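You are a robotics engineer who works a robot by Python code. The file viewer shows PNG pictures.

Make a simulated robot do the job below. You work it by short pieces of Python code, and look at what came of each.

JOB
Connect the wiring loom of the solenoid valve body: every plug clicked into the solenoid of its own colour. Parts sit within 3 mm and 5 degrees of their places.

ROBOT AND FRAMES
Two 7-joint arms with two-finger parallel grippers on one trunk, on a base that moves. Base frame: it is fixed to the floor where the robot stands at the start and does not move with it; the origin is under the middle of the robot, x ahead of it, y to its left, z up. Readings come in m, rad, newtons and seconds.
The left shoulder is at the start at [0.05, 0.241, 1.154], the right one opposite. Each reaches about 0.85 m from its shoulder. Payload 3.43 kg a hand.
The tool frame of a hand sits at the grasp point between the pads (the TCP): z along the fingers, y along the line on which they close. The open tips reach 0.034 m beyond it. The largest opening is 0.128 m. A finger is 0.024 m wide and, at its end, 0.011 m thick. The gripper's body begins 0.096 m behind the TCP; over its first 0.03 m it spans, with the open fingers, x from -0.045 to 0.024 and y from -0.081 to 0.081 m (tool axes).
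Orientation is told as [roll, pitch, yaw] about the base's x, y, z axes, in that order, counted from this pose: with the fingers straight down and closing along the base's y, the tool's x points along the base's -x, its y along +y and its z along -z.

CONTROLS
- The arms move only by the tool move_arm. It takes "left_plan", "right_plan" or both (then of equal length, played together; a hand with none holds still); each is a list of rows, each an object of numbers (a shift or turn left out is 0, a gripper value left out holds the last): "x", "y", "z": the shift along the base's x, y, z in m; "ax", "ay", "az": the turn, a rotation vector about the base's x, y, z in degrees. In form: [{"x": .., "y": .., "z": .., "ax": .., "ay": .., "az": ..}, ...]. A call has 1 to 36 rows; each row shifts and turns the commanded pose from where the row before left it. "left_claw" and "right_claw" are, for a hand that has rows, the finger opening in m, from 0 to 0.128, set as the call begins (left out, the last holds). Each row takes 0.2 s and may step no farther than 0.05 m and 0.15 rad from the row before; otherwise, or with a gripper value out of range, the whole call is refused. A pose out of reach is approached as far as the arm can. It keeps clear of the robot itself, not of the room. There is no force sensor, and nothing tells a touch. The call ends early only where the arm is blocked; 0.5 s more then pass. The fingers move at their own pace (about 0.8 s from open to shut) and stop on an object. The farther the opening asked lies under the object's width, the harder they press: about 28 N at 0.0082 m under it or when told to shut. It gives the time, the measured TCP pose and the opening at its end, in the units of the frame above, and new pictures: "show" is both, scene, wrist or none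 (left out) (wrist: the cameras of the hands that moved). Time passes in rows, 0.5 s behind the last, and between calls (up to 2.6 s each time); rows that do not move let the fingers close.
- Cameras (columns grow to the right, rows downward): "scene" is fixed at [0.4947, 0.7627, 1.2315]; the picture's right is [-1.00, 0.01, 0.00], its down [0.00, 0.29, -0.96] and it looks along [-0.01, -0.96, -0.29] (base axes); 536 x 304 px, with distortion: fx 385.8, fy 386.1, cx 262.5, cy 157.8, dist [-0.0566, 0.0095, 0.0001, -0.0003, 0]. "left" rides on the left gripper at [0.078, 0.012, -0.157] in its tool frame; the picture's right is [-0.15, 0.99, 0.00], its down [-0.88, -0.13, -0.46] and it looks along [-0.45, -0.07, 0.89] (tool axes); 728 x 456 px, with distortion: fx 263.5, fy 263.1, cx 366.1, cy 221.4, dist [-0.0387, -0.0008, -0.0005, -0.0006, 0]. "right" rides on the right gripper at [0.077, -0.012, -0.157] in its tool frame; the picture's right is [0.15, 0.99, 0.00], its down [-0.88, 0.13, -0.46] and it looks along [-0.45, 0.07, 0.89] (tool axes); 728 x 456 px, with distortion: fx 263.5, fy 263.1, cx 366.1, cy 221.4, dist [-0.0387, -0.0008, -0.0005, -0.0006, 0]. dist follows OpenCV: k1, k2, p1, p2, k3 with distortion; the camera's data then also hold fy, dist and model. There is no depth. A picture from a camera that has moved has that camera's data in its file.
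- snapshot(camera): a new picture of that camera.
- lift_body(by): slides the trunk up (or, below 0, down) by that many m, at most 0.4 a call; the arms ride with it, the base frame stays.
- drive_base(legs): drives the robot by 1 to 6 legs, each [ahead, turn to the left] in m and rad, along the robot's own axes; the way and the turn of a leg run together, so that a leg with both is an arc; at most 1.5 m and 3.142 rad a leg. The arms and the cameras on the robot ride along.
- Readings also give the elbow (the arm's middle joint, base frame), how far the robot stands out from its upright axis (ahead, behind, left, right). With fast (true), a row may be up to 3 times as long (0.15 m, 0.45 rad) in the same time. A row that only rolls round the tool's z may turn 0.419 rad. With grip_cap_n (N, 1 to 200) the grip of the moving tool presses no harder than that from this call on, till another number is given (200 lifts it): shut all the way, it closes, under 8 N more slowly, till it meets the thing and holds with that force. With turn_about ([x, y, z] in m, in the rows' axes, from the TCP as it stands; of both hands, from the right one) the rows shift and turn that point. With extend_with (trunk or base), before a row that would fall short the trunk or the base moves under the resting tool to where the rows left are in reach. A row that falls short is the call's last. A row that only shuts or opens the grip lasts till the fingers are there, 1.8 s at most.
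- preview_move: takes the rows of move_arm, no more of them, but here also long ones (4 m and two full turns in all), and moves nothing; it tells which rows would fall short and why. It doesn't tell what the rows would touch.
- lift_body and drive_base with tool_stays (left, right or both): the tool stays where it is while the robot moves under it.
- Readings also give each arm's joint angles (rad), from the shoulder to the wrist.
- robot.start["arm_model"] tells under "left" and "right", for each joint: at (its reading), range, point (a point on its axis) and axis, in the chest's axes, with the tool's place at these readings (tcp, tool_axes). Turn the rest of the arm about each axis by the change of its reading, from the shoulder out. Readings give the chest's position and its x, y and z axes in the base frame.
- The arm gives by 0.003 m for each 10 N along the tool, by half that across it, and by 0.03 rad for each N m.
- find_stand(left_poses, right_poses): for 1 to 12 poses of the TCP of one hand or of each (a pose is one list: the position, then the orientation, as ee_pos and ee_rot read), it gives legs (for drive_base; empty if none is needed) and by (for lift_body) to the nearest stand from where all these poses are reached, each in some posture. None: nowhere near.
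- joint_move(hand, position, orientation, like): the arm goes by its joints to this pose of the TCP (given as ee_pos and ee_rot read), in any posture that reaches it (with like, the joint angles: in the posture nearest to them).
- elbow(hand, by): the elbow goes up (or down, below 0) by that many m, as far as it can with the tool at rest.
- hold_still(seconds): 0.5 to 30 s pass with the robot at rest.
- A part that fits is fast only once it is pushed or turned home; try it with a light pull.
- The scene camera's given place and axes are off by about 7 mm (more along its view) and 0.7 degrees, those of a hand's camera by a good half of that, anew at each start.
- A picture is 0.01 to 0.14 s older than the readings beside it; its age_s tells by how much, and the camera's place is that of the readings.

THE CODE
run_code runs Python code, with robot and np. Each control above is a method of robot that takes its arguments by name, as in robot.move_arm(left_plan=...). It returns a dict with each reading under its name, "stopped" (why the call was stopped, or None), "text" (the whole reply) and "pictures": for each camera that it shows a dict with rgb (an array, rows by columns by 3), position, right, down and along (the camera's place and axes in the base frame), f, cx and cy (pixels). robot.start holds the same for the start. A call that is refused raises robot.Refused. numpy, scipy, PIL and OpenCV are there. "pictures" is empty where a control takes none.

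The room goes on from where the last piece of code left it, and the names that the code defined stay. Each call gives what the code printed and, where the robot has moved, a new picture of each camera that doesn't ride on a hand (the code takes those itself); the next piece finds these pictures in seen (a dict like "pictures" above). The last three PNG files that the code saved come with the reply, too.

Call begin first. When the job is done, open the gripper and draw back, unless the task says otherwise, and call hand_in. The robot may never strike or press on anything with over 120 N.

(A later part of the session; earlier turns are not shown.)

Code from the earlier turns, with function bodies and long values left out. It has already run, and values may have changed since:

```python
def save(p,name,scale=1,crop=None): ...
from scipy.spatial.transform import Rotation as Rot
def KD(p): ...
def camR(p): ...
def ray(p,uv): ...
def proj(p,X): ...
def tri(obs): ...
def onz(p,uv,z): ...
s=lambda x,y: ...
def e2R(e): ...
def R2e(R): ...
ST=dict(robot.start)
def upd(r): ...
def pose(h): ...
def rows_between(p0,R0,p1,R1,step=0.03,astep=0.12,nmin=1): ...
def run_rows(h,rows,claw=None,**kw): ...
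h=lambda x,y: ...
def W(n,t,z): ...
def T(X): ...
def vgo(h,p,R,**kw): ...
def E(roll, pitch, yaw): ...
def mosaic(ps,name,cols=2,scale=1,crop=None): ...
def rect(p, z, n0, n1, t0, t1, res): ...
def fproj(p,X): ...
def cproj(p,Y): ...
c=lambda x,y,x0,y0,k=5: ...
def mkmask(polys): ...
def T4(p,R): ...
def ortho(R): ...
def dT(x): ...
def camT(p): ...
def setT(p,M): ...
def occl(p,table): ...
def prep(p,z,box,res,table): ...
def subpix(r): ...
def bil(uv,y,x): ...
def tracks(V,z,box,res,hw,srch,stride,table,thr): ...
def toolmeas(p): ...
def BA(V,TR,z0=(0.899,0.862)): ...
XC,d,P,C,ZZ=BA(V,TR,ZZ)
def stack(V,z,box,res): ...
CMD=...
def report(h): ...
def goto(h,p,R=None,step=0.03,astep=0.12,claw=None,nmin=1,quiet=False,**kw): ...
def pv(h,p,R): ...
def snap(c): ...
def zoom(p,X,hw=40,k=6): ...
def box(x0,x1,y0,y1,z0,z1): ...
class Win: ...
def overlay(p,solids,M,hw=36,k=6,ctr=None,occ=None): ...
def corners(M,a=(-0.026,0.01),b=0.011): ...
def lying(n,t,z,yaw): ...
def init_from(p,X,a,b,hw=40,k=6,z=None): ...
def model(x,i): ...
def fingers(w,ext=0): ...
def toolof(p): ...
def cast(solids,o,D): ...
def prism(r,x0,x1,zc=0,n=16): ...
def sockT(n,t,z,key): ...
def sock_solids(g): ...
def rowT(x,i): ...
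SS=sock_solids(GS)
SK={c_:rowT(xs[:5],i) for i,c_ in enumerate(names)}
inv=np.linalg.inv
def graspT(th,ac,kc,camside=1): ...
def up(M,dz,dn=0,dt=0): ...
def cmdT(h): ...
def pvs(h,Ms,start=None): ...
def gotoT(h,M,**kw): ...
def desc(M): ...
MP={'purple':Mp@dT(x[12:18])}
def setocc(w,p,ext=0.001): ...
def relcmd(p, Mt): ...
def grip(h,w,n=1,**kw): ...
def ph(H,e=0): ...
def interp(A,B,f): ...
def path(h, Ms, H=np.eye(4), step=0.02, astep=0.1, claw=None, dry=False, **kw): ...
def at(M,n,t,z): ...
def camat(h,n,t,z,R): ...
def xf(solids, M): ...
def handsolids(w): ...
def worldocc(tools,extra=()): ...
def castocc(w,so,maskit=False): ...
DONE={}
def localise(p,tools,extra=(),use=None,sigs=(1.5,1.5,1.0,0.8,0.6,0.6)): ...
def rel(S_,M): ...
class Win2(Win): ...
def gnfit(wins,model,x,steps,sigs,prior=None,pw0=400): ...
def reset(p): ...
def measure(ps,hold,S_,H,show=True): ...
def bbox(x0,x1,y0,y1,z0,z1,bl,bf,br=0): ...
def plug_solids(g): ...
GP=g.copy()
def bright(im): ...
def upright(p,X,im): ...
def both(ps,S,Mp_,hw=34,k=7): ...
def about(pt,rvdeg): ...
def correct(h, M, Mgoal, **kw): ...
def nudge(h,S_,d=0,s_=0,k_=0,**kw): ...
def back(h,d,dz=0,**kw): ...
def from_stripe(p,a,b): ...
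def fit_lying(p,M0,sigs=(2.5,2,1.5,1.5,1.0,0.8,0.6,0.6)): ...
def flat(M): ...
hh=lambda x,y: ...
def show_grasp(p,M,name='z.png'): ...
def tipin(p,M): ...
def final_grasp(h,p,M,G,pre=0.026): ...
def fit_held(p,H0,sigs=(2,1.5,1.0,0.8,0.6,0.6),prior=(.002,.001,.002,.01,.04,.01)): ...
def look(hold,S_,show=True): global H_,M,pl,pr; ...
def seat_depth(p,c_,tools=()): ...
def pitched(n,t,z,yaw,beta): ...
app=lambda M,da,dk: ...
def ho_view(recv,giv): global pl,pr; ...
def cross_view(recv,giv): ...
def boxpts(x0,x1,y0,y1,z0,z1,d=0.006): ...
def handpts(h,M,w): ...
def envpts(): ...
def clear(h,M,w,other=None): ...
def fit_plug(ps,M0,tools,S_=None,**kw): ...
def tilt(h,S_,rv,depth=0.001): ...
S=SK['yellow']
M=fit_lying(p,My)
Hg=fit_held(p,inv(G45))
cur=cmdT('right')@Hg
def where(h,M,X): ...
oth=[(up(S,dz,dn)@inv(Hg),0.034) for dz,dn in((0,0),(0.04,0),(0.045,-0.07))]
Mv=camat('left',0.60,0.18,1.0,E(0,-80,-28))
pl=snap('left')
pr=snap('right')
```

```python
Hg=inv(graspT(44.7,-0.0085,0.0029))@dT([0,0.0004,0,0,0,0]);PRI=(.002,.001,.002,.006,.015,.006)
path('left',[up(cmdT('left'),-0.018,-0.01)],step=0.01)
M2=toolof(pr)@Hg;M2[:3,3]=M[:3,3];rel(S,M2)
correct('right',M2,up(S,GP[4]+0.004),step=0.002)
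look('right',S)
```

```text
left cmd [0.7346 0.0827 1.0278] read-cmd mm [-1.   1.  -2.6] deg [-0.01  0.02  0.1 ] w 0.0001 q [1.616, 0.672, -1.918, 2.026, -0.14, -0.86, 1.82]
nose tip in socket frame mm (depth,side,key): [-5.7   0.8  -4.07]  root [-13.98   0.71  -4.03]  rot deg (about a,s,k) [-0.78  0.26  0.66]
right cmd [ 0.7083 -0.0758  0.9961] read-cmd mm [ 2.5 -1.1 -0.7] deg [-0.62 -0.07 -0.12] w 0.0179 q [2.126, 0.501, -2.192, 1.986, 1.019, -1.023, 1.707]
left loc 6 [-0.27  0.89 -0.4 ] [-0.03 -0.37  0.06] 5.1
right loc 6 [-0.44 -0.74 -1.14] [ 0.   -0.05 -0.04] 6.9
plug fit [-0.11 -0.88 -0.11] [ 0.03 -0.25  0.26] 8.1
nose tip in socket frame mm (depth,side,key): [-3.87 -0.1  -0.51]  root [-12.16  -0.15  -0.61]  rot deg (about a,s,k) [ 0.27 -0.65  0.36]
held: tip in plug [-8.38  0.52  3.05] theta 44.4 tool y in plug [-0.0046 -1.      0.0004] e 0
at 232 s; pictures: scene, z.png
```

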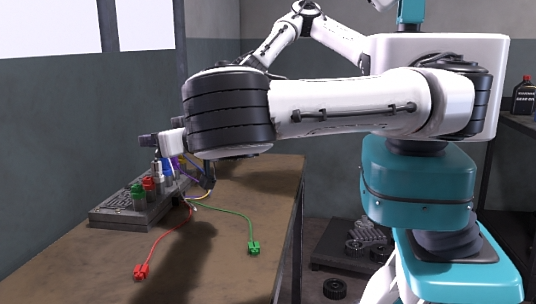

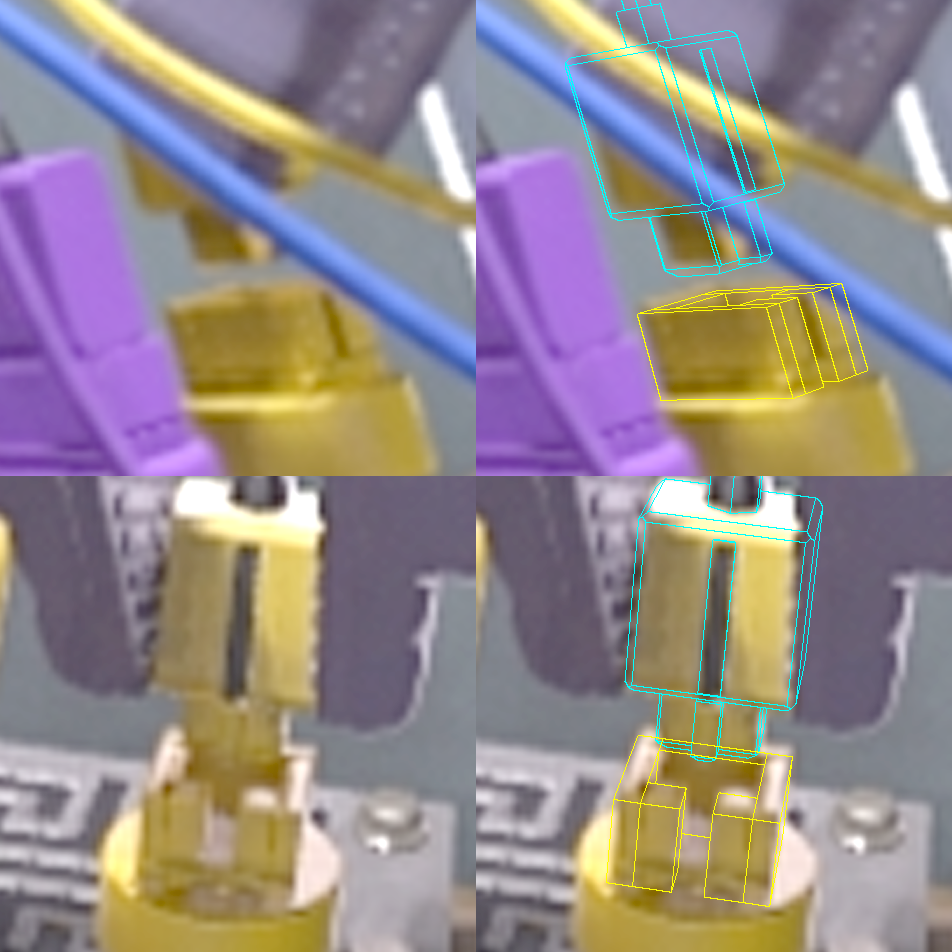

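```python
nudge('right',S,8,0.1,0.1,step=0.0015)
look('right',S)
```

```text
right cmd [ 0.7082 -0.0759  0.9881] read-cmd mm [ 3. -2.  1.] deg [-0.62 -0.59 -0.01] w 0.0179 q [2.11, 0.499, -2.196, 1.99, 0.986, -1.026, 1.728]
left loc 6 [-0.23  0.74 -0.39] [ 0.03 -0.16  0.05] 5.4
right loc 6 [-0.88 -1.28 -0.96] [ 0.04 -0.03 -0.04] 7.0
plug fit [-0.51 -0.83  0.79] [-0.06 -0.43  0.14] 7.8
nose tip in socket frame mm (depth,side,key): [ 0.73 -0.11 -0.46]  root [-7.55 -0.15 -0.5 ]  rot deg (about a,s,k) [ 0.12 -0.27  0.27]
held: tip in plug [-7.97  0.45  2.17] theta 44.3 tool y in plug [-0.0024 -1.     -0.001 ] e 0
at 234 s; pictures: scene, z.png
```

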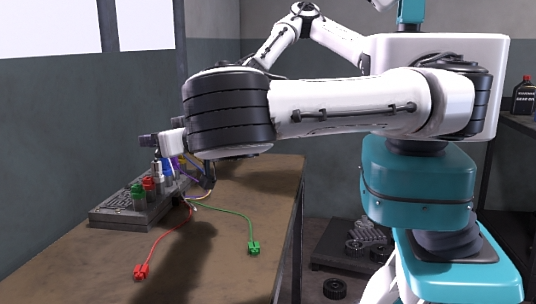

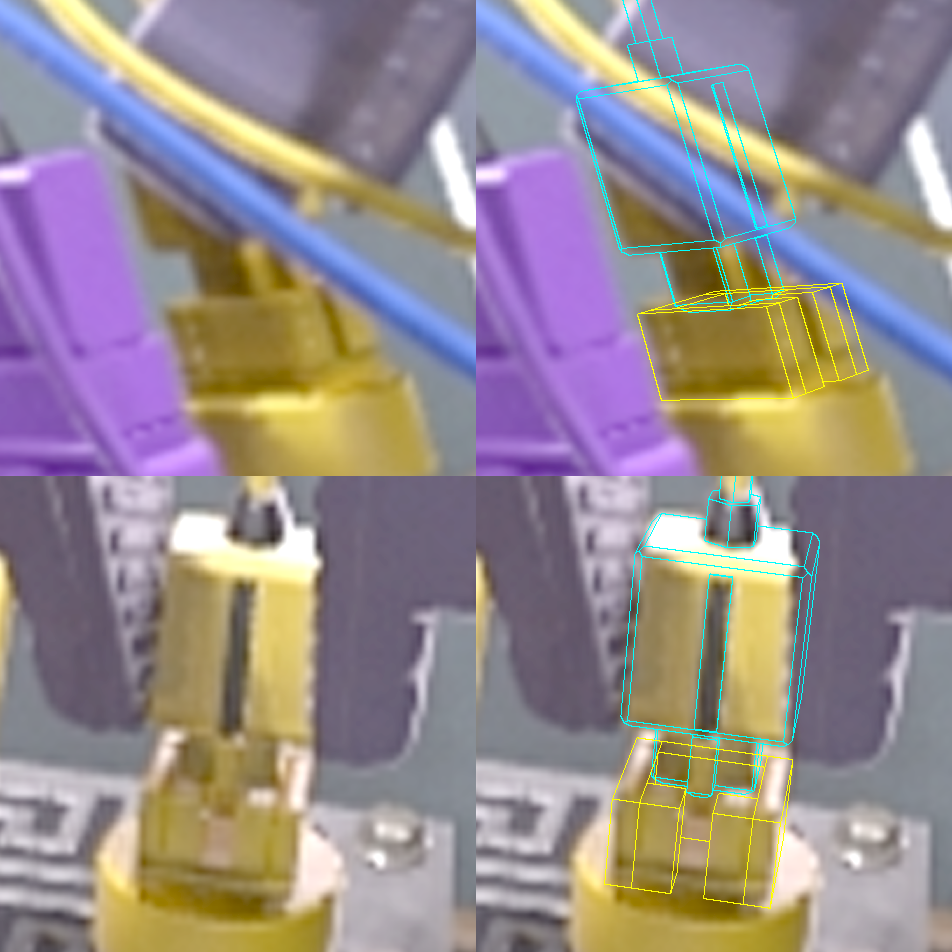

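```python
def root(S_): return (inv(S_)@M)[0,3]*1000
nudge('right',S,4,0,0.6);look('right',S,False)
tilt('right',S,[0,-0.7,0],0.002);nudge('right',S,4,0,0.6);look('right',S)
```

```text
right cmd [ 0.7076 -0.0759  0.9841] read-cmd mm [ 3.5 -1.7  4.4] deg [-0.66 -0.99 -0.17] w 0.0179 q [2.101, 0.501, -2.197, 1.997, 0.962, -1.031, 1.744]
left loc 6 [-0.31  0.85 -0.39] [ 0.05 -0.11  0.1 ] 5.2
right loc 6 [-0.45 -1.15 -0.78] [ 0.04 -0.08 -0.08] 7.1
plug fit [-0.31 -0.87 -0.01] [-0.09  0.16  0.22] 7.6
nose tip in socket frame mm (depth,side,key): [ 2.31 -0.19 -1.49]  root [-5.98 -0.24 -1.38]  rot deg (about a,s,k) [0.09 0.77 0.36]
held: tip in plug [-8.2   0.49  2.88] theta 44.9 tool y in plug [-0.0039 -1.     -0.0016] e 0
right cmd [ 0.708  -0.0759  0.9845] read-cmd mm [ 3.3 -1.7  4.1] deg [-0.42 -1.12 -0.32] w 0.0179 q [2.103, 0.501, -2.194, 1.99, 0.981, -1.028, 1.731]
right cmd [ 0.7074 -0.0759  0.9805] read-cmd mm [ 1.7 -0.8  7.1] deg [-0.37 -1.63 -0.05] w 0.0179 q [2.098, 0.503, -2.194, 1.993, 0.965, -1.028, 1.74]
left loc 6 [-0.7   0.18 -0.61] [ 0.07 -0.1   0.16] 5.5
right loc 6 [-1.37 -0.2  -0.49] [ 0.03 -0.13 -0.01] 6.8
plug fit [-0.08 -0.91 -0.53] [ 0.02 -0.1   0.15] 7.2
nose tip in socket frame mm (depth,side,key): [ 3.45 -0.29 -1.56]  root [-4.83 -0.3  -1.51]  rot deg (about a,s,k) [0.26 0.31 0.04]
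held: tip in plug [-8.41  0.53  3.44] theta 44.6 tool y in plug [-0.0026 -1.      0.0003] e 0
at 236 s; pictures: scene, z.png
```

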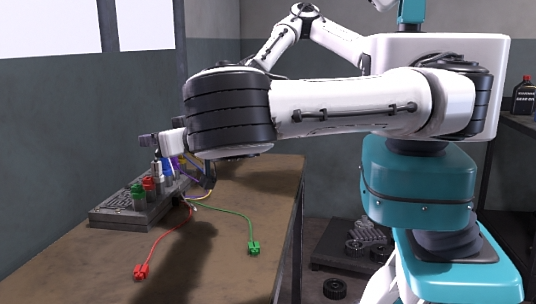

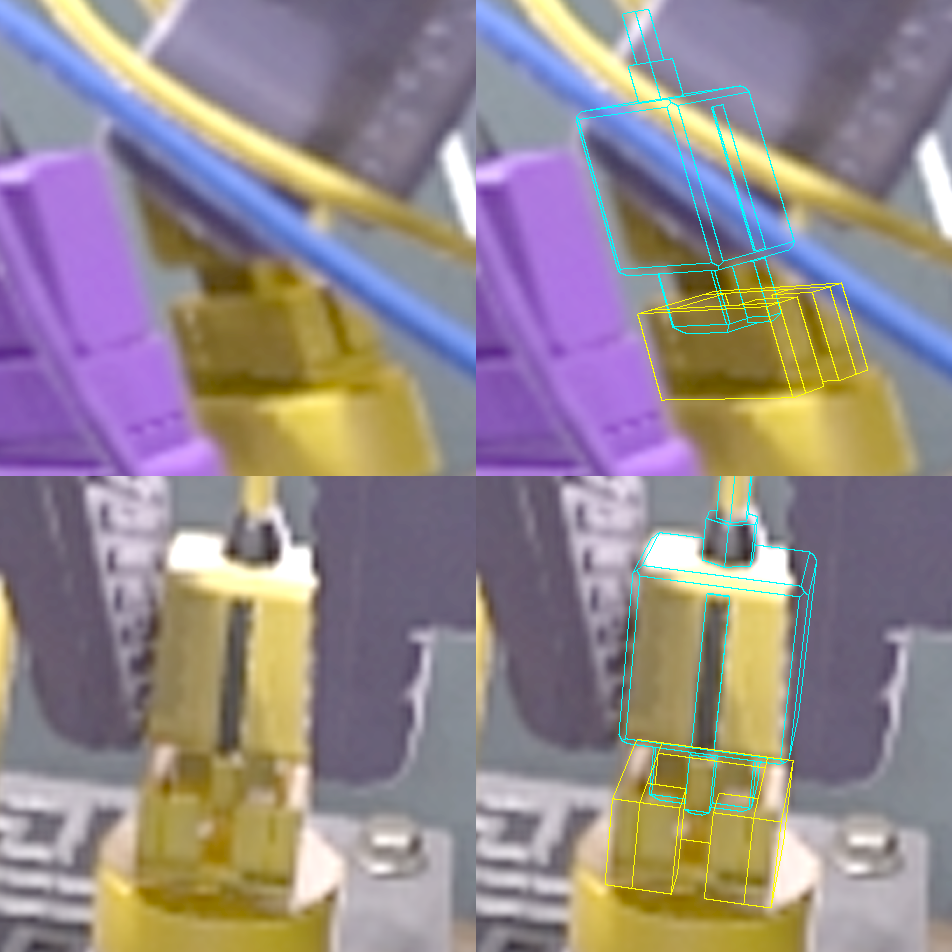

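```python
tilt('right',S,[0,-0.5,0],0.003);nudge('right',S,3.5,0,0.4);look('right',S,False)
if root(S)<-1.1: nudge('right',S,3,0,0.3)
look('right',S)
```

```text
right cmd [ 0.7077 -0.0759  0.9807] read-cmd mm [ 1.9 -0.6  6.9] deg [-0.65 -1.33 -0.1 ] w 0.0179 q [2.1, 0.499, -2.192, 1.983, 0.991, -1.026, 1.721]
right cmd [ 0.7073 -0.0759  0.9772] read-cmd mm [ 2.7 -0.4  5.4] deg [-0.53 -1.33  0.02] w 0.0179 q [2.091, 0.499, -2.196, 1.983, 0.976, -1.023, 1.726]
left loc 6 [-0.79  0.17 -0.59] [ 0.1  -0.19  0.08] 5.2
right loc 6 [-1.22 -0.45 -0.84] [ 0.05 -0.07 -0.03] 6.8
plug fit [-0.02 -0.9  -0.88] [0.01 0.35 0.13] 6.3
nose tip in socket frame mm (depth,side,key): [ 7.74 -0.34 -1.96]  root [-0.55 -0.37 -1.95]  rot deg (about a,s,k) [0.1  0.07 0.23]
held: tip in plug [-8.5   0.52  3.73] theta 45.0 tool y in plug [-0.0023 -1.      0.0002] e 0
left loc 6 [-0.82  0.16 -0.6 ] [ 0.08 -0.22  0.04] 5.2
right loc 6 [-1.22 -0.45 -0.83] [ 0.06 -0.07 -0.04] 6.8
plug fit [ 0.04 -0.93 -1.  ] [ 0.06 -0.2   0.18] 6.3
nose tip in socket frame mm (depth,side,key): [ 7.79 -0.35 -2.03]  root [-0.49 -0.39 -2.1 ]  rot deg (about a,s,k) [ 0.14 -0.47  0.29]
held: tip in plug [-8.52  0.56  3.93] theta 44.5 tool y in plug [-0.0032 -1.      0.0011] e 0
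at 238 s; pictures: scene, z.png
```

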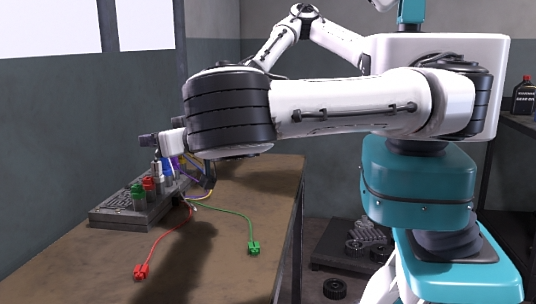

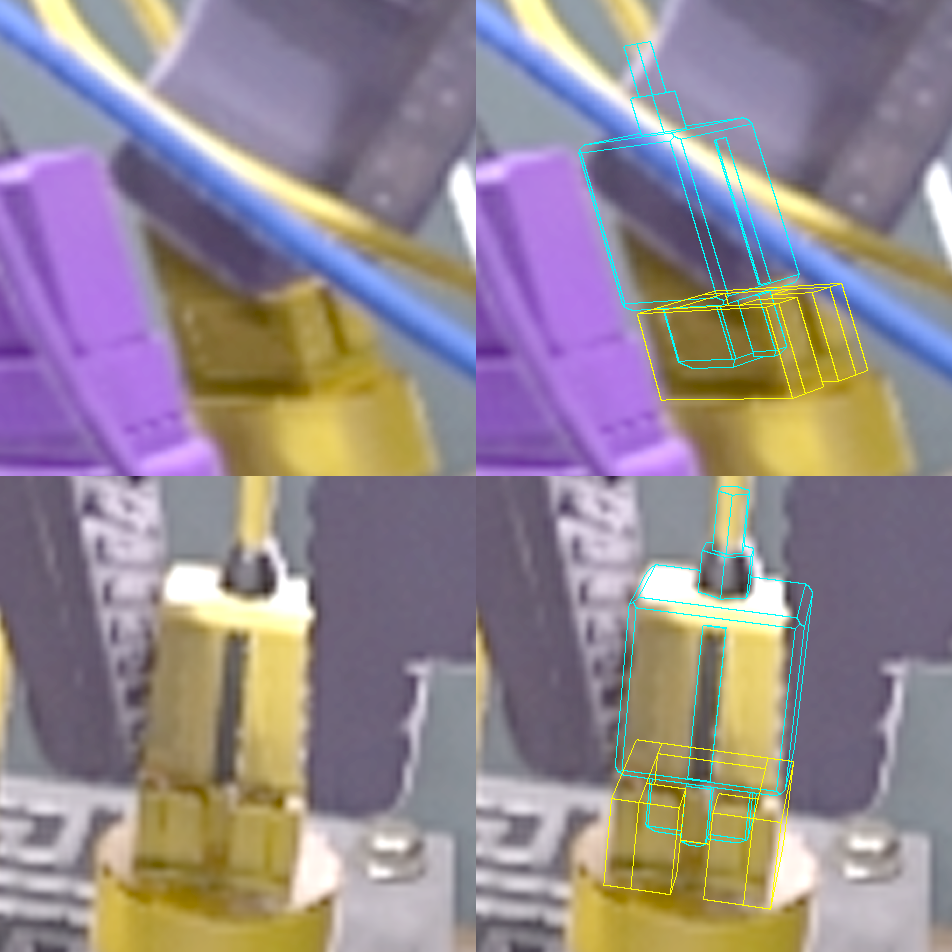

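```python
def strip(ps,S_,name='z2.png'): mosaic([upright(q,S_[:3,3],bright(zoom(q,S_[:3,3]+[0,0,0.006],24,10))) for q in ps],name,3)
nudge('right',S,4,0,0.4);look('right',S,False);a_=[pl];b_=[pr]
tilt('right',S,[0,0.9,0],0.003)
nudge('right',S,-10.5,0,-1.8,step=0.002);look('right',S,False);a_.append(pl);b_.append(pr)
nudge('right',S,-3.5,0,0);look('right',S,False);a_.append(pl);b_.append(pr)
strip(a_+b_,S)
```

```text
right cmd [ 0.7069 -0.0759  0.9732] read-cmd mm [ 2.7 -0.4  9.1] deg [-0.49 -1.91  0.06] w 0.0179 q [2.084, 0.501, -2.196, 1.99, 0.955, -1.028, 1.742]
left loc 6 [-0.85  0.17 -0.55] [ 0.08 -0.3   0.08] 5.1
right loc 6 [-1.14 -0.13 -0.88] [-0.01 -0.11 -0.15] 6.8
plug fit [-0.24 -0.83 -0.24] [0.08 0.49 0.22] 6.4
nose tip in socket frame mm (depth,side,key): [ 7.97 -0.53 -2.13]  root [-0.31 -0.57 -2.02]  rot deg (about a,s,k) [0.08 0.75 0.24]
held: tip in plug [-8.28  0.47  3.07] theta 45.2 tool y in plug [-0.0038 -1.      0.0014] e 0
right cmd [ 0.7065 -0.0759  0.9728] read-cmd mm [ 3.4 -1.2  8.8] deg [-0.73 -1.69 -0.08] w 0.0179 q [2.08, 0.499, -2.196, 1.997, 0.934, -1.04, 1.759]
right cmd [ 0.7083 -0.0759  0.9833] read-cmd mm [ 2.8 -1.4 -0.4] deg [-0.54 -0.55 -0.15] w 0.0179 q [2.101, 0.496, -2.203, 1.988, 0.979, -1.019, 1.737]
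left loc 6 [-0.31  0.02 -0.73] [ 0.13 -0.13  0.01] 5.2
right loc 6 [-0.39 -0.98 -0.97] [ 0.09 -0.1   0.01] 6.8
plug fit [ 0.09 -0.94 -1.22] [0.06 0.47 0.2 ] 6.3
nose tip in socket frame mm (depth,side,key): [ 7.8  -0.27 -2.21]  root [-0.48 -0.3  -2.18]  rot deg (about a,s,k) [0.36 0.24 0.23]
held: tip in plug [-8.62  0.57  4.05] theta 45.2 tool y in plug [-0.0034 -1.      0.0011] e 0
right cmd [ 0.7083 -0.0759  0.9868] read-cmd mm [ 3.  -1.4 -3.8] deg [-0.46 -0.15 -0.01] w 0.0179 q [2.103, 0.497, -2.201, 1.984, 0.99, -1.018, 1.728]
left loc 6 [-0.37  0.04 -0.78] [ 0.1  -0.18  0.05] 5.3
right loc 6 [-0.45 -1.25 -0.82] [ 0.01 -0.05 -0.03] 6.9
plug fit [-0.16 -0.85 -0.33] [-0.02  0.43  0.1 ] 5.9
nose tip in socket frame mm (depth,side,key): [ 7.95 -0.39 -1.89]  root [-0.33 -0.39 -1.9 ]  rot deg (about a,s,k) [ 0.17 -0.11  0.03]
held: tip in plug [-8.37  0.46  3.17] theta 45.1 tool y in plug [-0.0017 -1.     -0.0004] e 0
at 242 s; pictures: scene, z2.png
```

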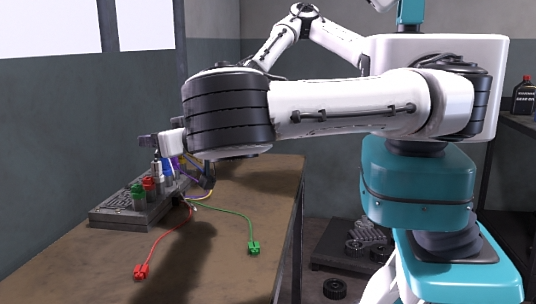

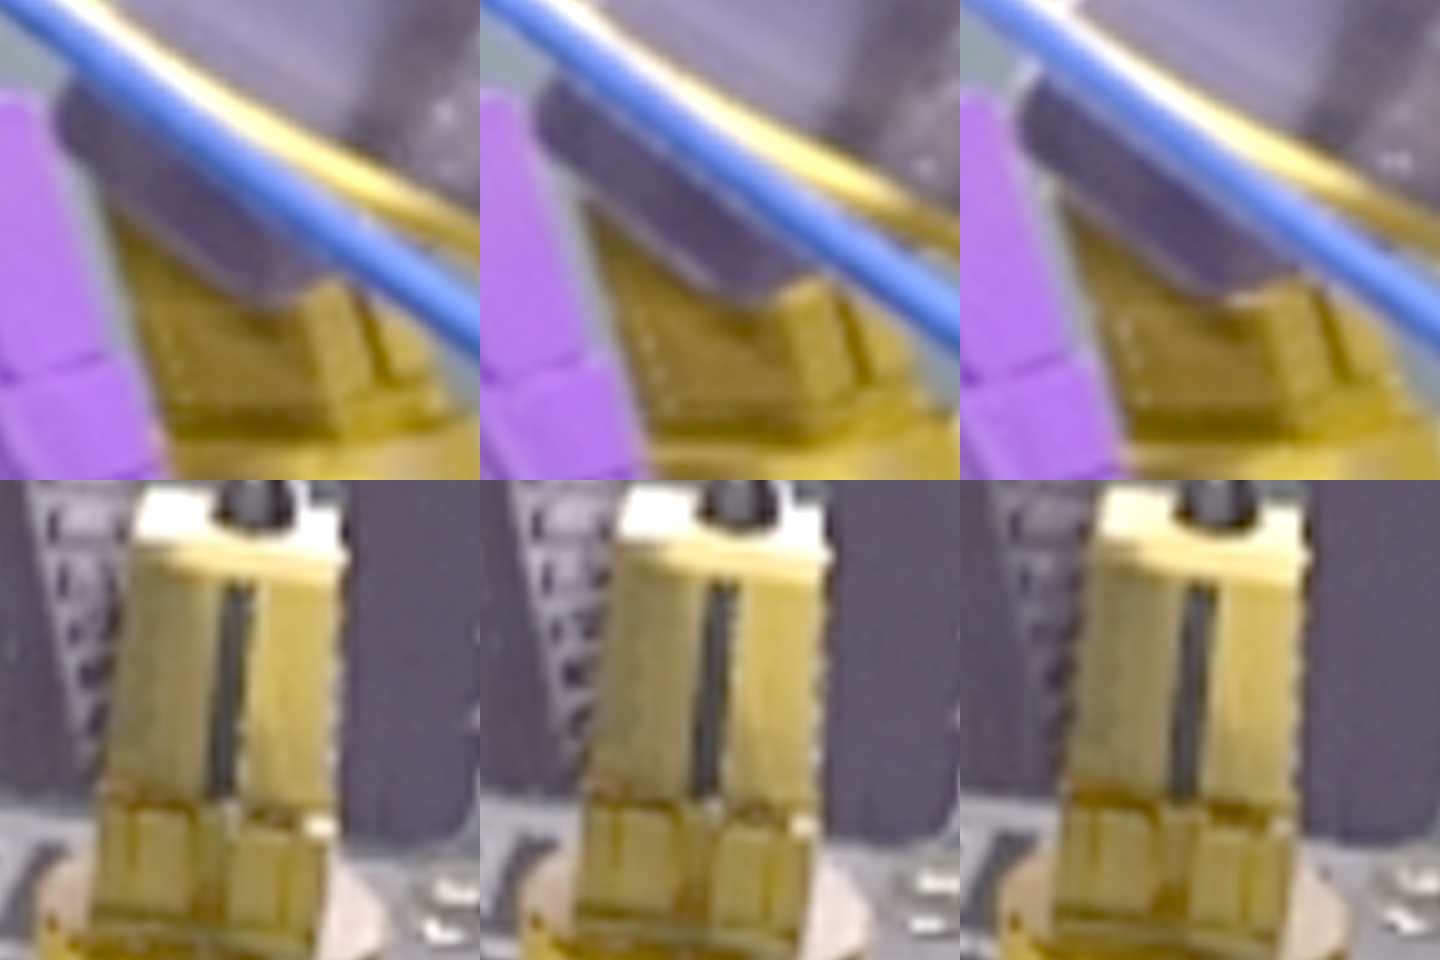

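```python
nudge('right',S,3.5,0,0,step=0.002)
grip('right',0.028,4)
back('right',0.02,step=0.007);back('right',0.06,step=0.012)
DONE['yellow']=SK['yellow'].copy()
pl=snap('left');pr=snap('right');save(pr,'r.png',2);save(pl,'l.png',2)
localise(pr,[(toolof(pl),pl['w']),(toolof(pr),pr['w'])])
for c_ in DONE: seat_depth(pr,c_)
```

```text
right cmd [ 0.7083 -0.0759  0.9833] read-cmd mm [ 2.8 -1.5 -0.3] deg [-0.42 -0.37 -0.03] w 0.0179 q [2.1, 0.497, -2.201, 1.986, 0.983, -1.019, 1.731]
right width 0.0276
right cmd [ 0.6943 -0.0761  0.9975] read-cmd mm [ 1.5  0.  -0.2] deg [-0.46  0.08 -0.01] w 0.0276 q [2.142, 0.518, -2.18, 2.039, 1.026, -1.051, 1.723]
right cmd [ 0.6521 -0.0767  1.0402] read-cmd mm [ 1.7 -2.2 -1.1] deg [-0.46  0.08 -0.01] w 0.0276 q [2.265, 0.571, -2.128, 2.175, 1.14, -1.129, 1.719]
right loc 4 [-1.13 -0.36 -0.41] [-0.04  0.01  0.07] 7.6
purple socket shift [-0.01  0.17  0.23] root [-1.25  0.05  0.  ] deg [-0.1 -1.9  0.6] 8.1
white socket shift [ 0.07 -0.02 -0.13] root [-1.33  0.   -0.03] deg [ 0.2  0.3 -0.1] 6.0
blue socket shift [-0.5  -0.24 -0.77] root [-1.21  0.1  -0.1 ] deg [ 0.2 -0.8  0.3] 6.9
yellow socket shift [ 0.02 -0.   -0.19] root [-0.89 -0.   -0.01] deg [-0.1 -0.2  0.3] 6.4
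at 246 s; pictures: scene, r.png, l.png
```

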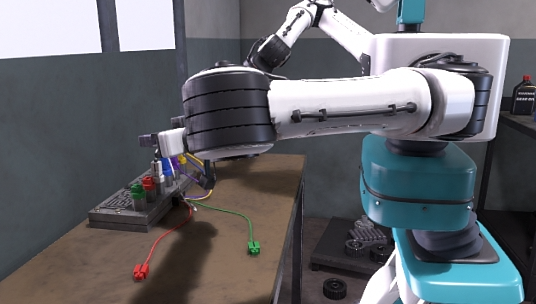

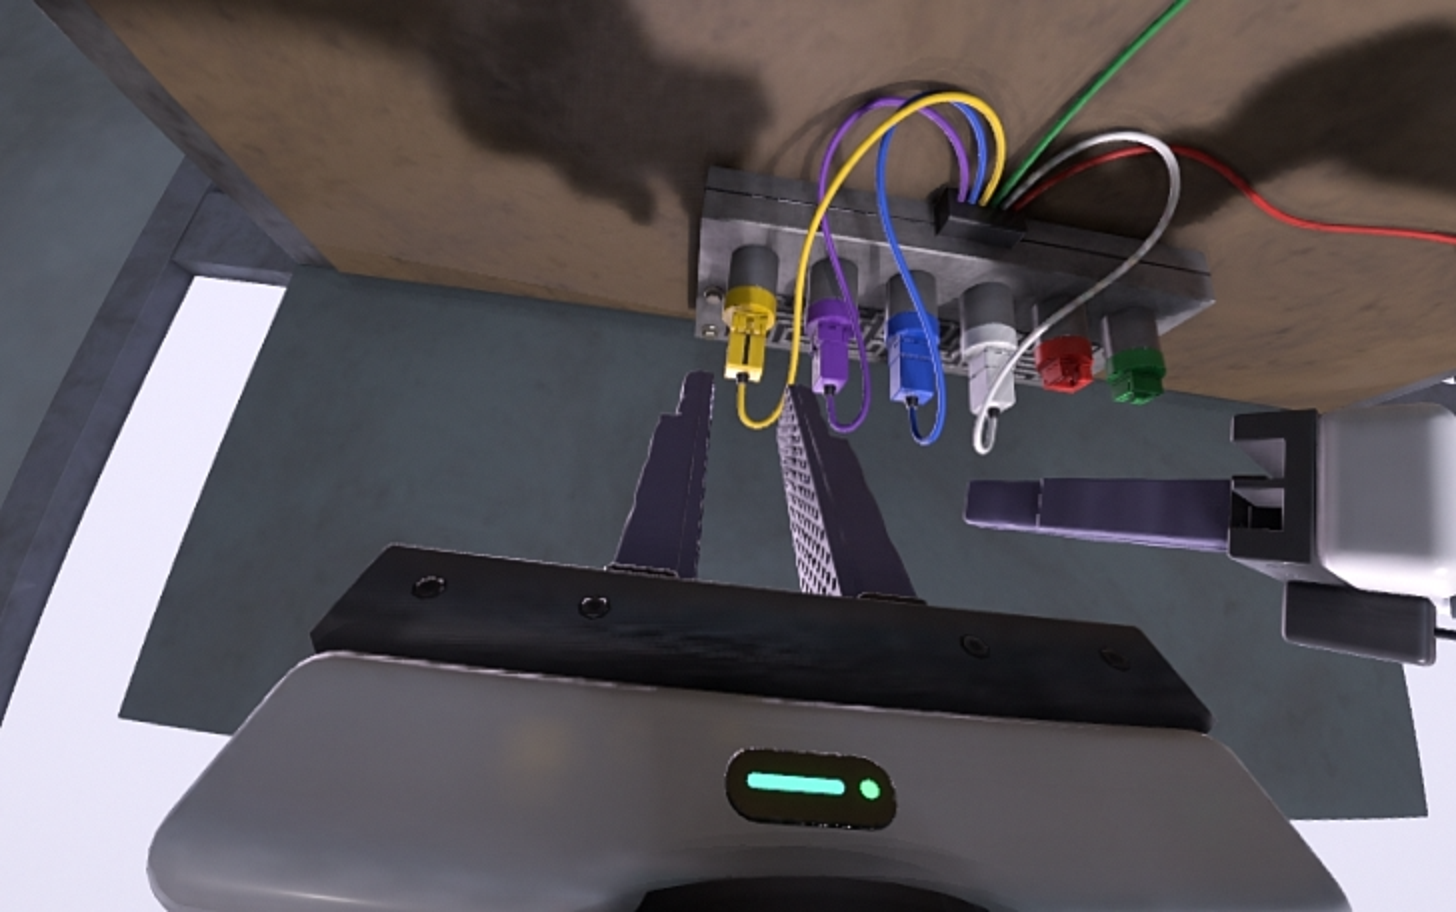

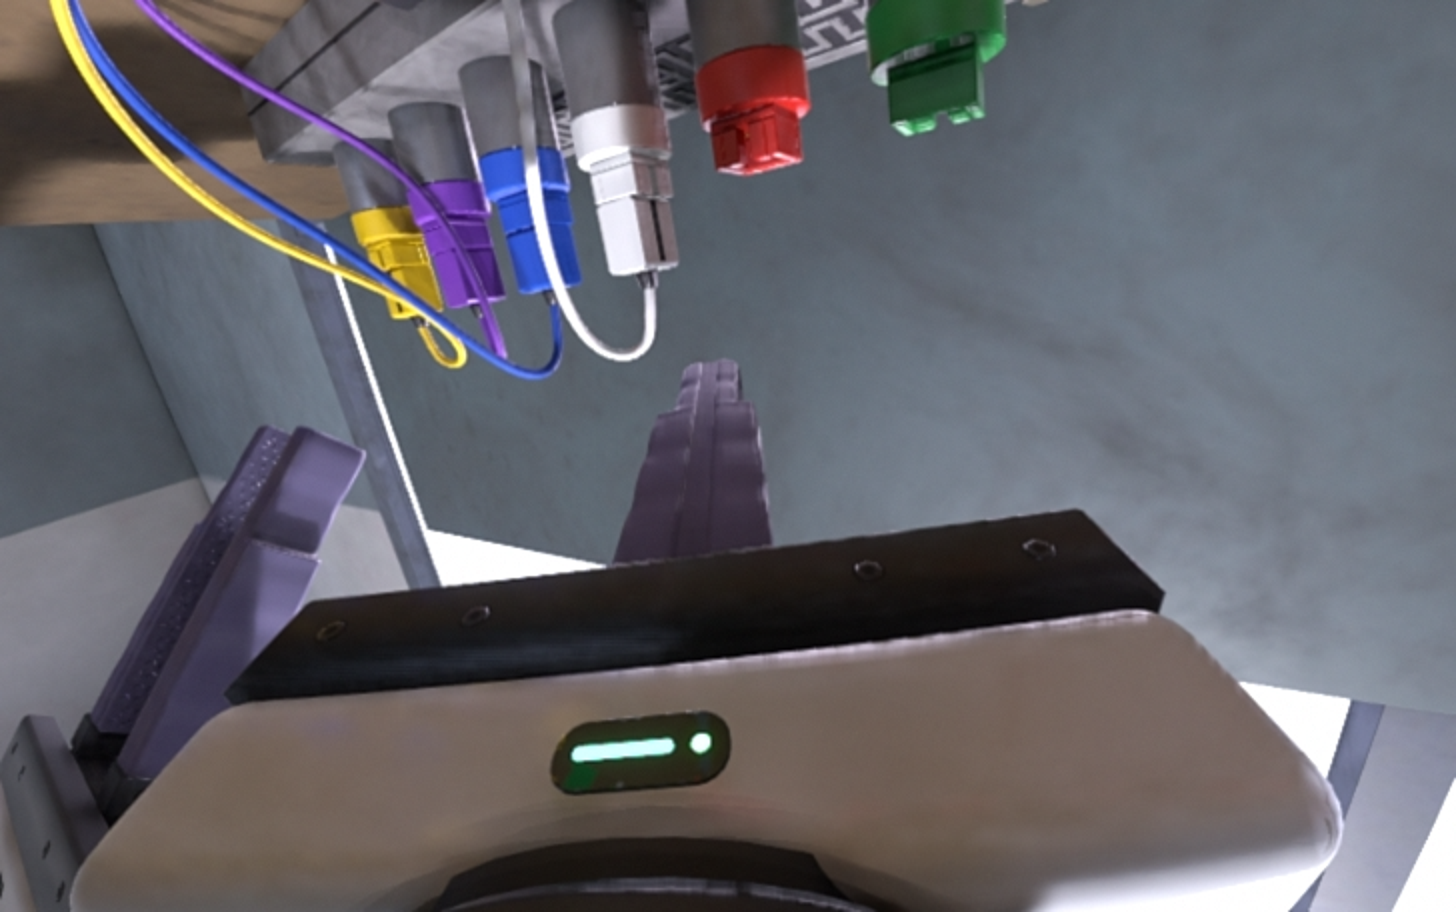

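```python
back('left',0.04,0.05,step=0.02)
path('left',[T4(W(0.62,0.36,1.08),E(0,-40,-20)),T4(W(0.55,0.50,1.12),E(0,-10,0))],step=0.03)
Mr=flat(MP['red']);S=SK['red'];G45=graspT(45,-0.0088,0.0025)
clear('right',Mr@G45,0.045,[(cmdT('left'),0)]);clear('right',S@G45,0.03)
print(pvs('right',[up(cmdT('right'),0.08),up(Mr@G45,0.14,-0.05,-0.05),up(Mr@G45,0.09),up(Mr@G45,0.02),Mr@G45,up(Mr@G45,0.08,0.0,-0.03),up(S,0.04,-0.08,0.03)@G45,up(S,0.03)@G45,up(S,-0.012)@G45]))
print(pvs('left',[up(Mr@G45,0.09),up(Mr@G45,0.02),Mr@G45,up(Mr@G45,0.08,0.0,-0.03),up(S,0.04,-0.08,0.03)@G45,up(S,0.03)@G45,up(S,-0.012)@G45]))
```

```text
left cmd [0.6998 0.1012 1.0848] read-cmd mm [-1.7 -1.9 -1.4] deg [0.03 0.06 0.21] w 0.0001 q [1.754, 0.785, -1.897, 2.215, 0.028, -0.904, 1.731]
left cmd [0.55 0.5  1.12] read-cmd mm [-0.2 -1.  -3.2] deg [ 0.23 -0.26  0.21] w 0.0001 q [2.513, 1.36, -2.028, 1.752, 1.77, -1.833, 0.384]
right: env 25 table 1 wall 110 other 203
right: env 6 table 87 wall 132
(11, "right hand would fall short: row 4, 5, 6 (row 4: the arm would meet the robot's body; short by 0.004 m and 0.0 rad; another posture of the arm reaches the last pose; with extend_with the robot looks for a place from which the rows are in reach)")
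(9, 'every row is in reach')
at 251 s; pictures: scene
```

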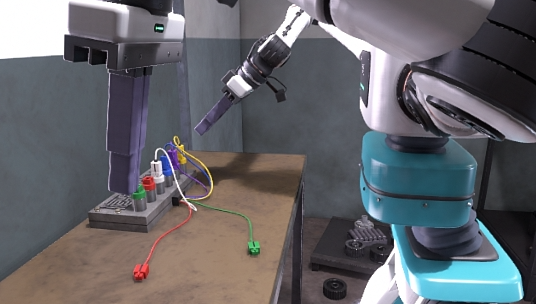

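```python
for th in (45,50,55):
    G_=graspT(th,-0.0088+ (th-45)*0.0002,0.0025+(th-45)*0.00014)
    print(th,pvs('right',[up(cmdT('right'),0.08),up(Mr@G_,0.14,-0.05,-0.05),up(Mr@G_,0.09),up(Mr@G_,0.02),Mr@G_,up(Mr@G_,0.08,0.0,-0.03),up(S,0.04,-0.08,0.03)@G_,up(S,0.03)@G_,up(S,-0.012)@G_])[1][:200])
    clear('right',Mr@G_,0.045)
Mq=Mr@G45
print(robot.find_stand(right_poses=[list(Mq[:3,3])+list(R2e(Mq[:3,:3]))])['text'])
```

```text
45 right hand would fall short: row 4, 5, 6 (row 4: the arm would meet the robot's body; short by 0.004 m and 0.0 rad; another posture of the arm reaches the last pose; with extend_with the robot looks f
right: env 25 table 1 wall 110
50 right hand would fall short: row 7 (row 7: the arm would meet the robot's body; short by 0.01 m and 0.0 rad; another posture of the arm reaches the last pose; with extend_with the robot looks for a pl
right: env 9 table 1 wall 108
55 every row is in reach
right: env 2 table 1 wall 107
legs: [[0.15, 0.0]]
by: 0.0
at 251 s; pictures: scene
```

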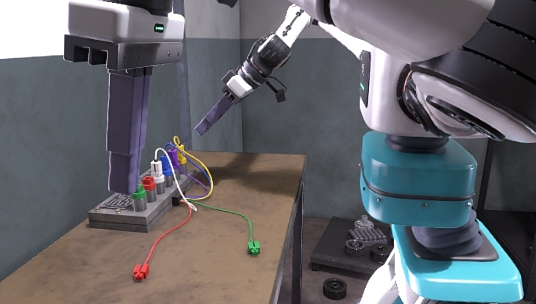

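```python
path('right',[up(cmdT('right'),0.08,-0.04)],step=0.025)
path('left',[T4(W(0.58,0.44,1.12),E(0,-10,0))],step=0.03)
def basepose(): x_,y_,h_=ST['robot x, y, heading'];return T4([x_,y_,0],Rot.from_euler('z',h_).as_matrix())
B0=basepose()
r=upd(robot.drive_base(legs=[[0,0.2]]));print(r['text'])
D=basepose()@inv(B0)
for h_ in CMD:
    M_=D@cmdT(h_);CMD[h_]=(M_[:3,3],M_[:3,:3]);report(h_)
```

```text
right cmd [ 0.6121 -0.0767  1.1202] read-cmd mm [ 0.8 -1.3 -2.2] deg [-0.5   0.14  0.  ] w 0.0276 q [2.47, 0.625, -2.007, 2.222, 1.426, -1.218, 1.599]
left cmd [0.58 0.44 1.12] read-cmd mm [-0.5 -2.  -1.5] deg [ 0.45 -0.2   0.08] w 0.0001 q [2.429, 1.187, -1.995, 1.747, 1.841, -1.744, 0.531]
clock: 255.0
left_ee_pos: [0.579, 0.4199, 1.1183]
left_ee_rot: [0.005, -0.182, 0.019]
left_width: 0.0001
left_joint angles: [2.429, 1.19, -1.993, 1.747, 1.841, -1.744, 0.527]
left_elbow: [0.283, 0.5438, 1.2471]
right_ee_pos: [0.6213, -0.097, 1.1183]
right_ee_rot: [0.004, -0.777, 0.03]
right_width: 0.0276
right_joint angles: [2.47, 0.632, -2.005, 2.225, 1.424, -1.215, 1.588]
right_elbow: [0.3784, -0.3844, 1.3526]
trunk travel left (down, up): [-0.325, 0.076]
robot x, y, heading: [0.1532, 0.0234, 0.029]
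stands out: [0.499, 0.28, 0.588, 0.478]
chest position: [0.1523, 0.0193, 1.1534]
chest axes: [[0.9998, 0.0201, -0.0001], [-0.0201, 0.9998, 0.0003], [0.0001, -0.0003, 1.0]]
left cmd [0.489  0.5247 1.12  ] read-cmd mm [ 5.5 -7.9 -1.7] deg [ 0.36 -0.36 -0.52] w 0.0001 q [2.429, 1.19, -1.993, 1.747, 1.841, -1.744, 0.527]
right cmd [0.6276 0.0259 1.1202] read-cmd mm [  1.1 -10.1  -1.9] deg [-0.4   0.06 -0.1 ] w 0.0276 q [2.47, 0.632, -2.005, 2.225, 1.424, -1.215, 1.588]
at 255 s; pictures: scene
```

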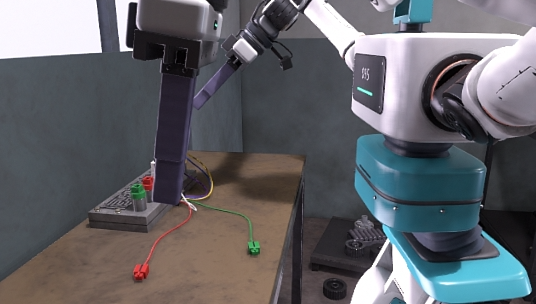

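```python
D2=T4([0.1523,0.0193,0],Rot.from_euler('z',0.0201).as_matrix())@inv(T4([0.1518,0.0197,0],Rot.from_euler('z',-0.1794).as_matrix()))
for h_ in CMD:
    M_=D2@inv(D)@cmdT(h_);CMD[h_]=(M_[:3,3],M_[:3,:3]);report(h_)
path('right',[T4(W(0.68,0.06,1.07),E(0,-30,0))],step=0.025)
pr=snap('right');save(pr,'r.png',2)
localise(pr,[(toolof(pr),pr['w'])],sigs=(3,2.5,2,1.5,1,.8,.6))
mosaic([overlay(pr,SS,SK[c_],hw=24,k=6) for c_ in ('yellow','red','green')],'z.png',3)
G45=graspT(45,-0.0088,0.0025)
print(pvs('right',[up(Mr@G45,0.14,-0.05,-0.05),up(Mr@G45,0.09),up(Mr@G45,0.02),Mr@G45,up(Mr@G45,0.08,0.0,-0.03),up(S,0.04,-0.08,0.03)@G45,up(S,0.03)@G45,up(S,-0.012)@G45]))
```

```text
left cmd [0.494  0.5179 1.12  ] read-cmd mm [ 0.5 -1.2 -1.7] deg [ 0.36 -0.36  0.02] w 0.0001 q [2.429, 1.19, -1.993, 1.747, 1.841, -1.744, 0.527]
right cmd [0.6279 0.0178 1.1202] read-cmd mm [ 0.8 -2.  -1.9] deg [-0.4   0.06  0.44] w 0.0276 q [2.47, 0.632, -2.005, 2.225, 1.424, -1.215, 1.588]
right cmd [0.68 0.06 1.07] read-cmd mm [-1.3 -1.5 -2.1] deg [-0.5   0.43  0.86] w 0.0276 q [2.251, 0.375, -2.007, 1.775, 1.641, -1.276, 1.511]
right loc 5 [-0.83  0.59  0.12] [0.05 0.01 0.12] 6.4
(10, 'every row is in reach')
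at 256 s; pictures: scene, r.png, z.png
```

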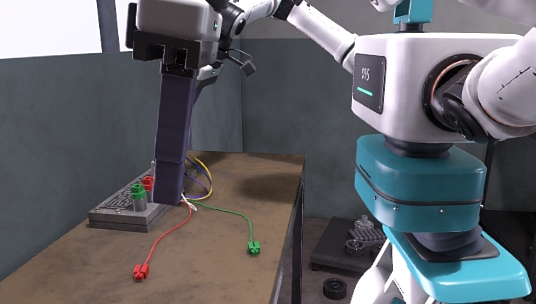

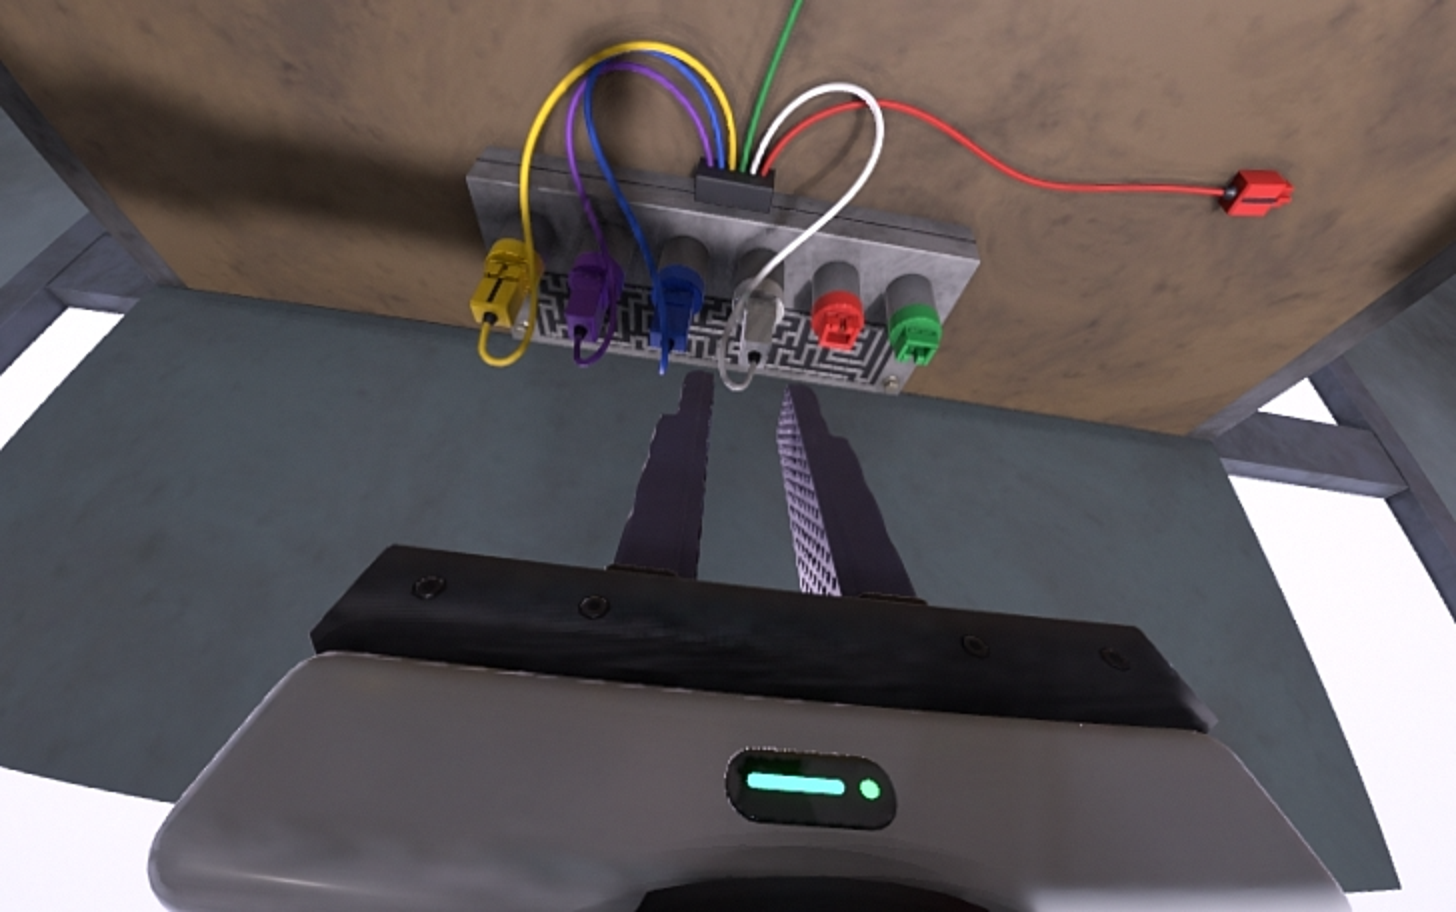

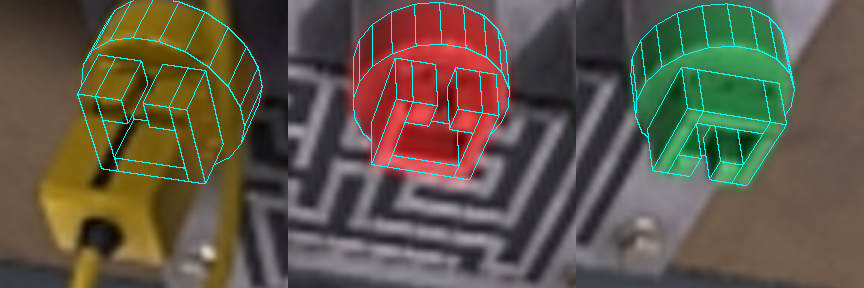

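```python
CMD['right']=(CMD['right'][0]+W(0,-0.001,-0.001),Rot.from_rotvec(np.radians(W(-0.3,0.1,0.5))).as_matrix()@CMD['right'][1])
way=[up(Mr@G45,0.17,-0.04,-0.06),up(Mr@G45,0.09),up(Mr@G45,0.02)]
A=cmdT('right')
for f in (0.25,0.5,0.75,1): clear('right',interp(A,way[0],f),0.045,[(cmdT('left'),0)])
path('right',way,claw=0.045,step=0.02)
p=snap('right');M=fit_lying(p,Mr);print(tipin(p,M)*1000);show_grasp(p,M)
```

```text
right: env 76 table 164 wall 169 other 271
right: env 105 table 162 wall 145 other 254
right: env 125 table 163 wall 134 other 234
right: env 152 table 171 wall 150 other 231
right cmd [0.6503 0.3083 0.9176] read-cmd mm [-0.4  2.   0.6] deg [ 0.22 -0.03  0.3 ] w 0.0447 q [1.543, 0.049, -1.792, 1.002, 2.3, -0.796, 2.183]
lying fit [-0.57 -1.14  1.89] 0.18 6.2 pos [0.6446 0.3401 0.873 ] a [-0.214  0.977  0.   ] k [0. 0. 1.]
[-5.5247  1.018  21.1767]
at 262 s; pictures: scene, z.png
```

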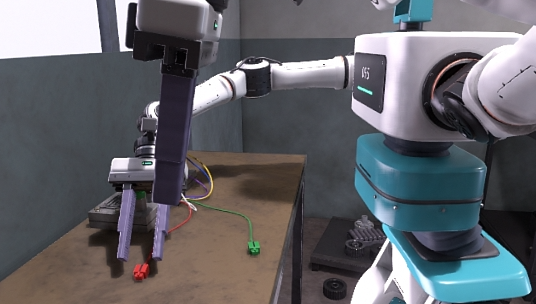

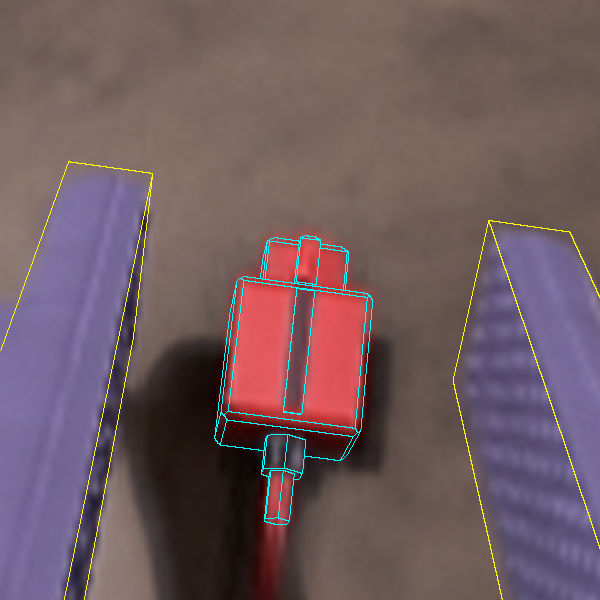

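```python
p=final_grasp('right',p,M,G45)
gotoT('right',up(cmdT('right'),0.045,-0.005,-0.015),step=0.015)
p=snap('right');Hg=fit_held(p,inv(G45));show_grasp(p,toolof(p)@Hg)
```

```text
right cmd [0.6519 0.3054 0.899 ] read-cmd mm [ 2.1  0.5 -0.6] deg [ 0.22 -0.03  0.12] w 0.0447 q [1.501, 0.051, -1.789, 0.981, 2.288, -0.789, 2.15]
lying fit [-0.88 -1.98  1.54] -0.51 5.8 pos [0.6467 0.3396 0.8745] a [-0.205  0.979  0.   ] k [0. 0. 1.]
remaining mm [0.6378 1.0962 2.7272]
right cmd [0.6507 0.3058 0.9017] read-cmd mm [ 0.3  0.5 -1.8] deg [ 0.07 -0.15 -0.13] w 0.0447 q [1.508, 0.056, -1.791, 0.997, 2.286, -0.782, 2.162]
right width 0.0258
right width 0.0179
right cmd [0.6457 0.2908 0.9467] read-cmd mm [-0.4  0.3 -1.2] deg [ 0.07 -0.15 -0.13] w 0.0179 q [1.618, 0.129, -1.805, 1.131, 2.311, -0.789, 2.239]
held: tip in plug [-8.54 -0.1   1.08] theta 41.9 tool y in plug [ 0.0121 -0.9999  0.0047] e 5.7
at 268 s; pictures: scene, z.png
```

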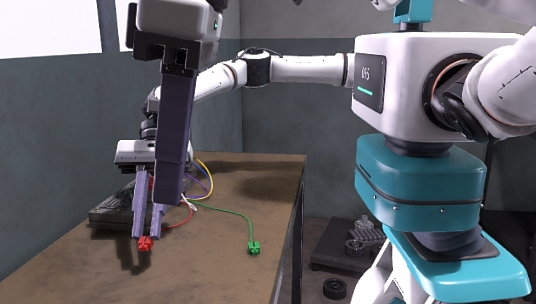

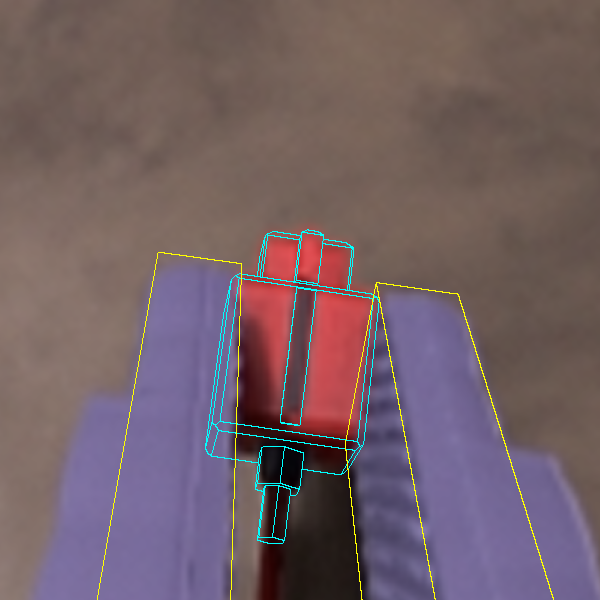

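```python
gotoT('right',up(cmdT('right'),-0.045,0.005,0.015),step=0.01)
grip('right',0.028,3)
gotoT('right',up(cmdT('right'),-0.0038,0,0.0012),step=0.002)
p=snap('right');show_grasp(p,flat(fit_lying(p,flat(M))),'z2.png')
grip('right',0.0,5)
gotoT('right',up(cmdT('right'),0.045,-0.005,-0.015),step=0.015)
p=snap('right');Hg=fit_held(p,inv(G45),prior=(.002,.001,.0004,.005,.01,.005));show_grasp(p,toolof(p)@Hg)
```

```text
right cmd [0.6507 0.3058 0.9017] read-cmd mm [-0.4 -0.5 -0.8] deg [ 0.07 -0.15 -0.13] w 0.0179 q [1.511, 0.058, -1.792, 1.0, 2.288, -0.784, 2.164]
right width 0.0279
right cmd [0.6507 0.307  0.8979] read-cmd mm [ 0.3  0.2 -1.2] deg [ 0.07 -0.15 -0.13] w 0.0279 q [1.504, 0.049, -1.791, 0.99, 2.285, -0.782, 2.161]
lying fit [-1.2  -0.36  0.65] -0.88 6.3 pos [0.6452 0.339  0.8717] a [-0.199  0.98   0.   ] k [0. 0. 1.]
right width 0.0178
right cmd [0.6457 0.292  0.9429] read-cmd mm [ 0.7  0.1 -1.6] deg [ 0.18 -0.13 -0.08] w 0.0178 q [1.616, 0.124, -1.812, 1.119, 2.323, -0.787, 2.229]
held: tip in plug [-8.27  0.41  2.44] theta 44.7 tool y in plug [ 0.0033 -1.      0.002 ] e 5.0
at 274 s; pictures: scene, z2.png, z.png
```

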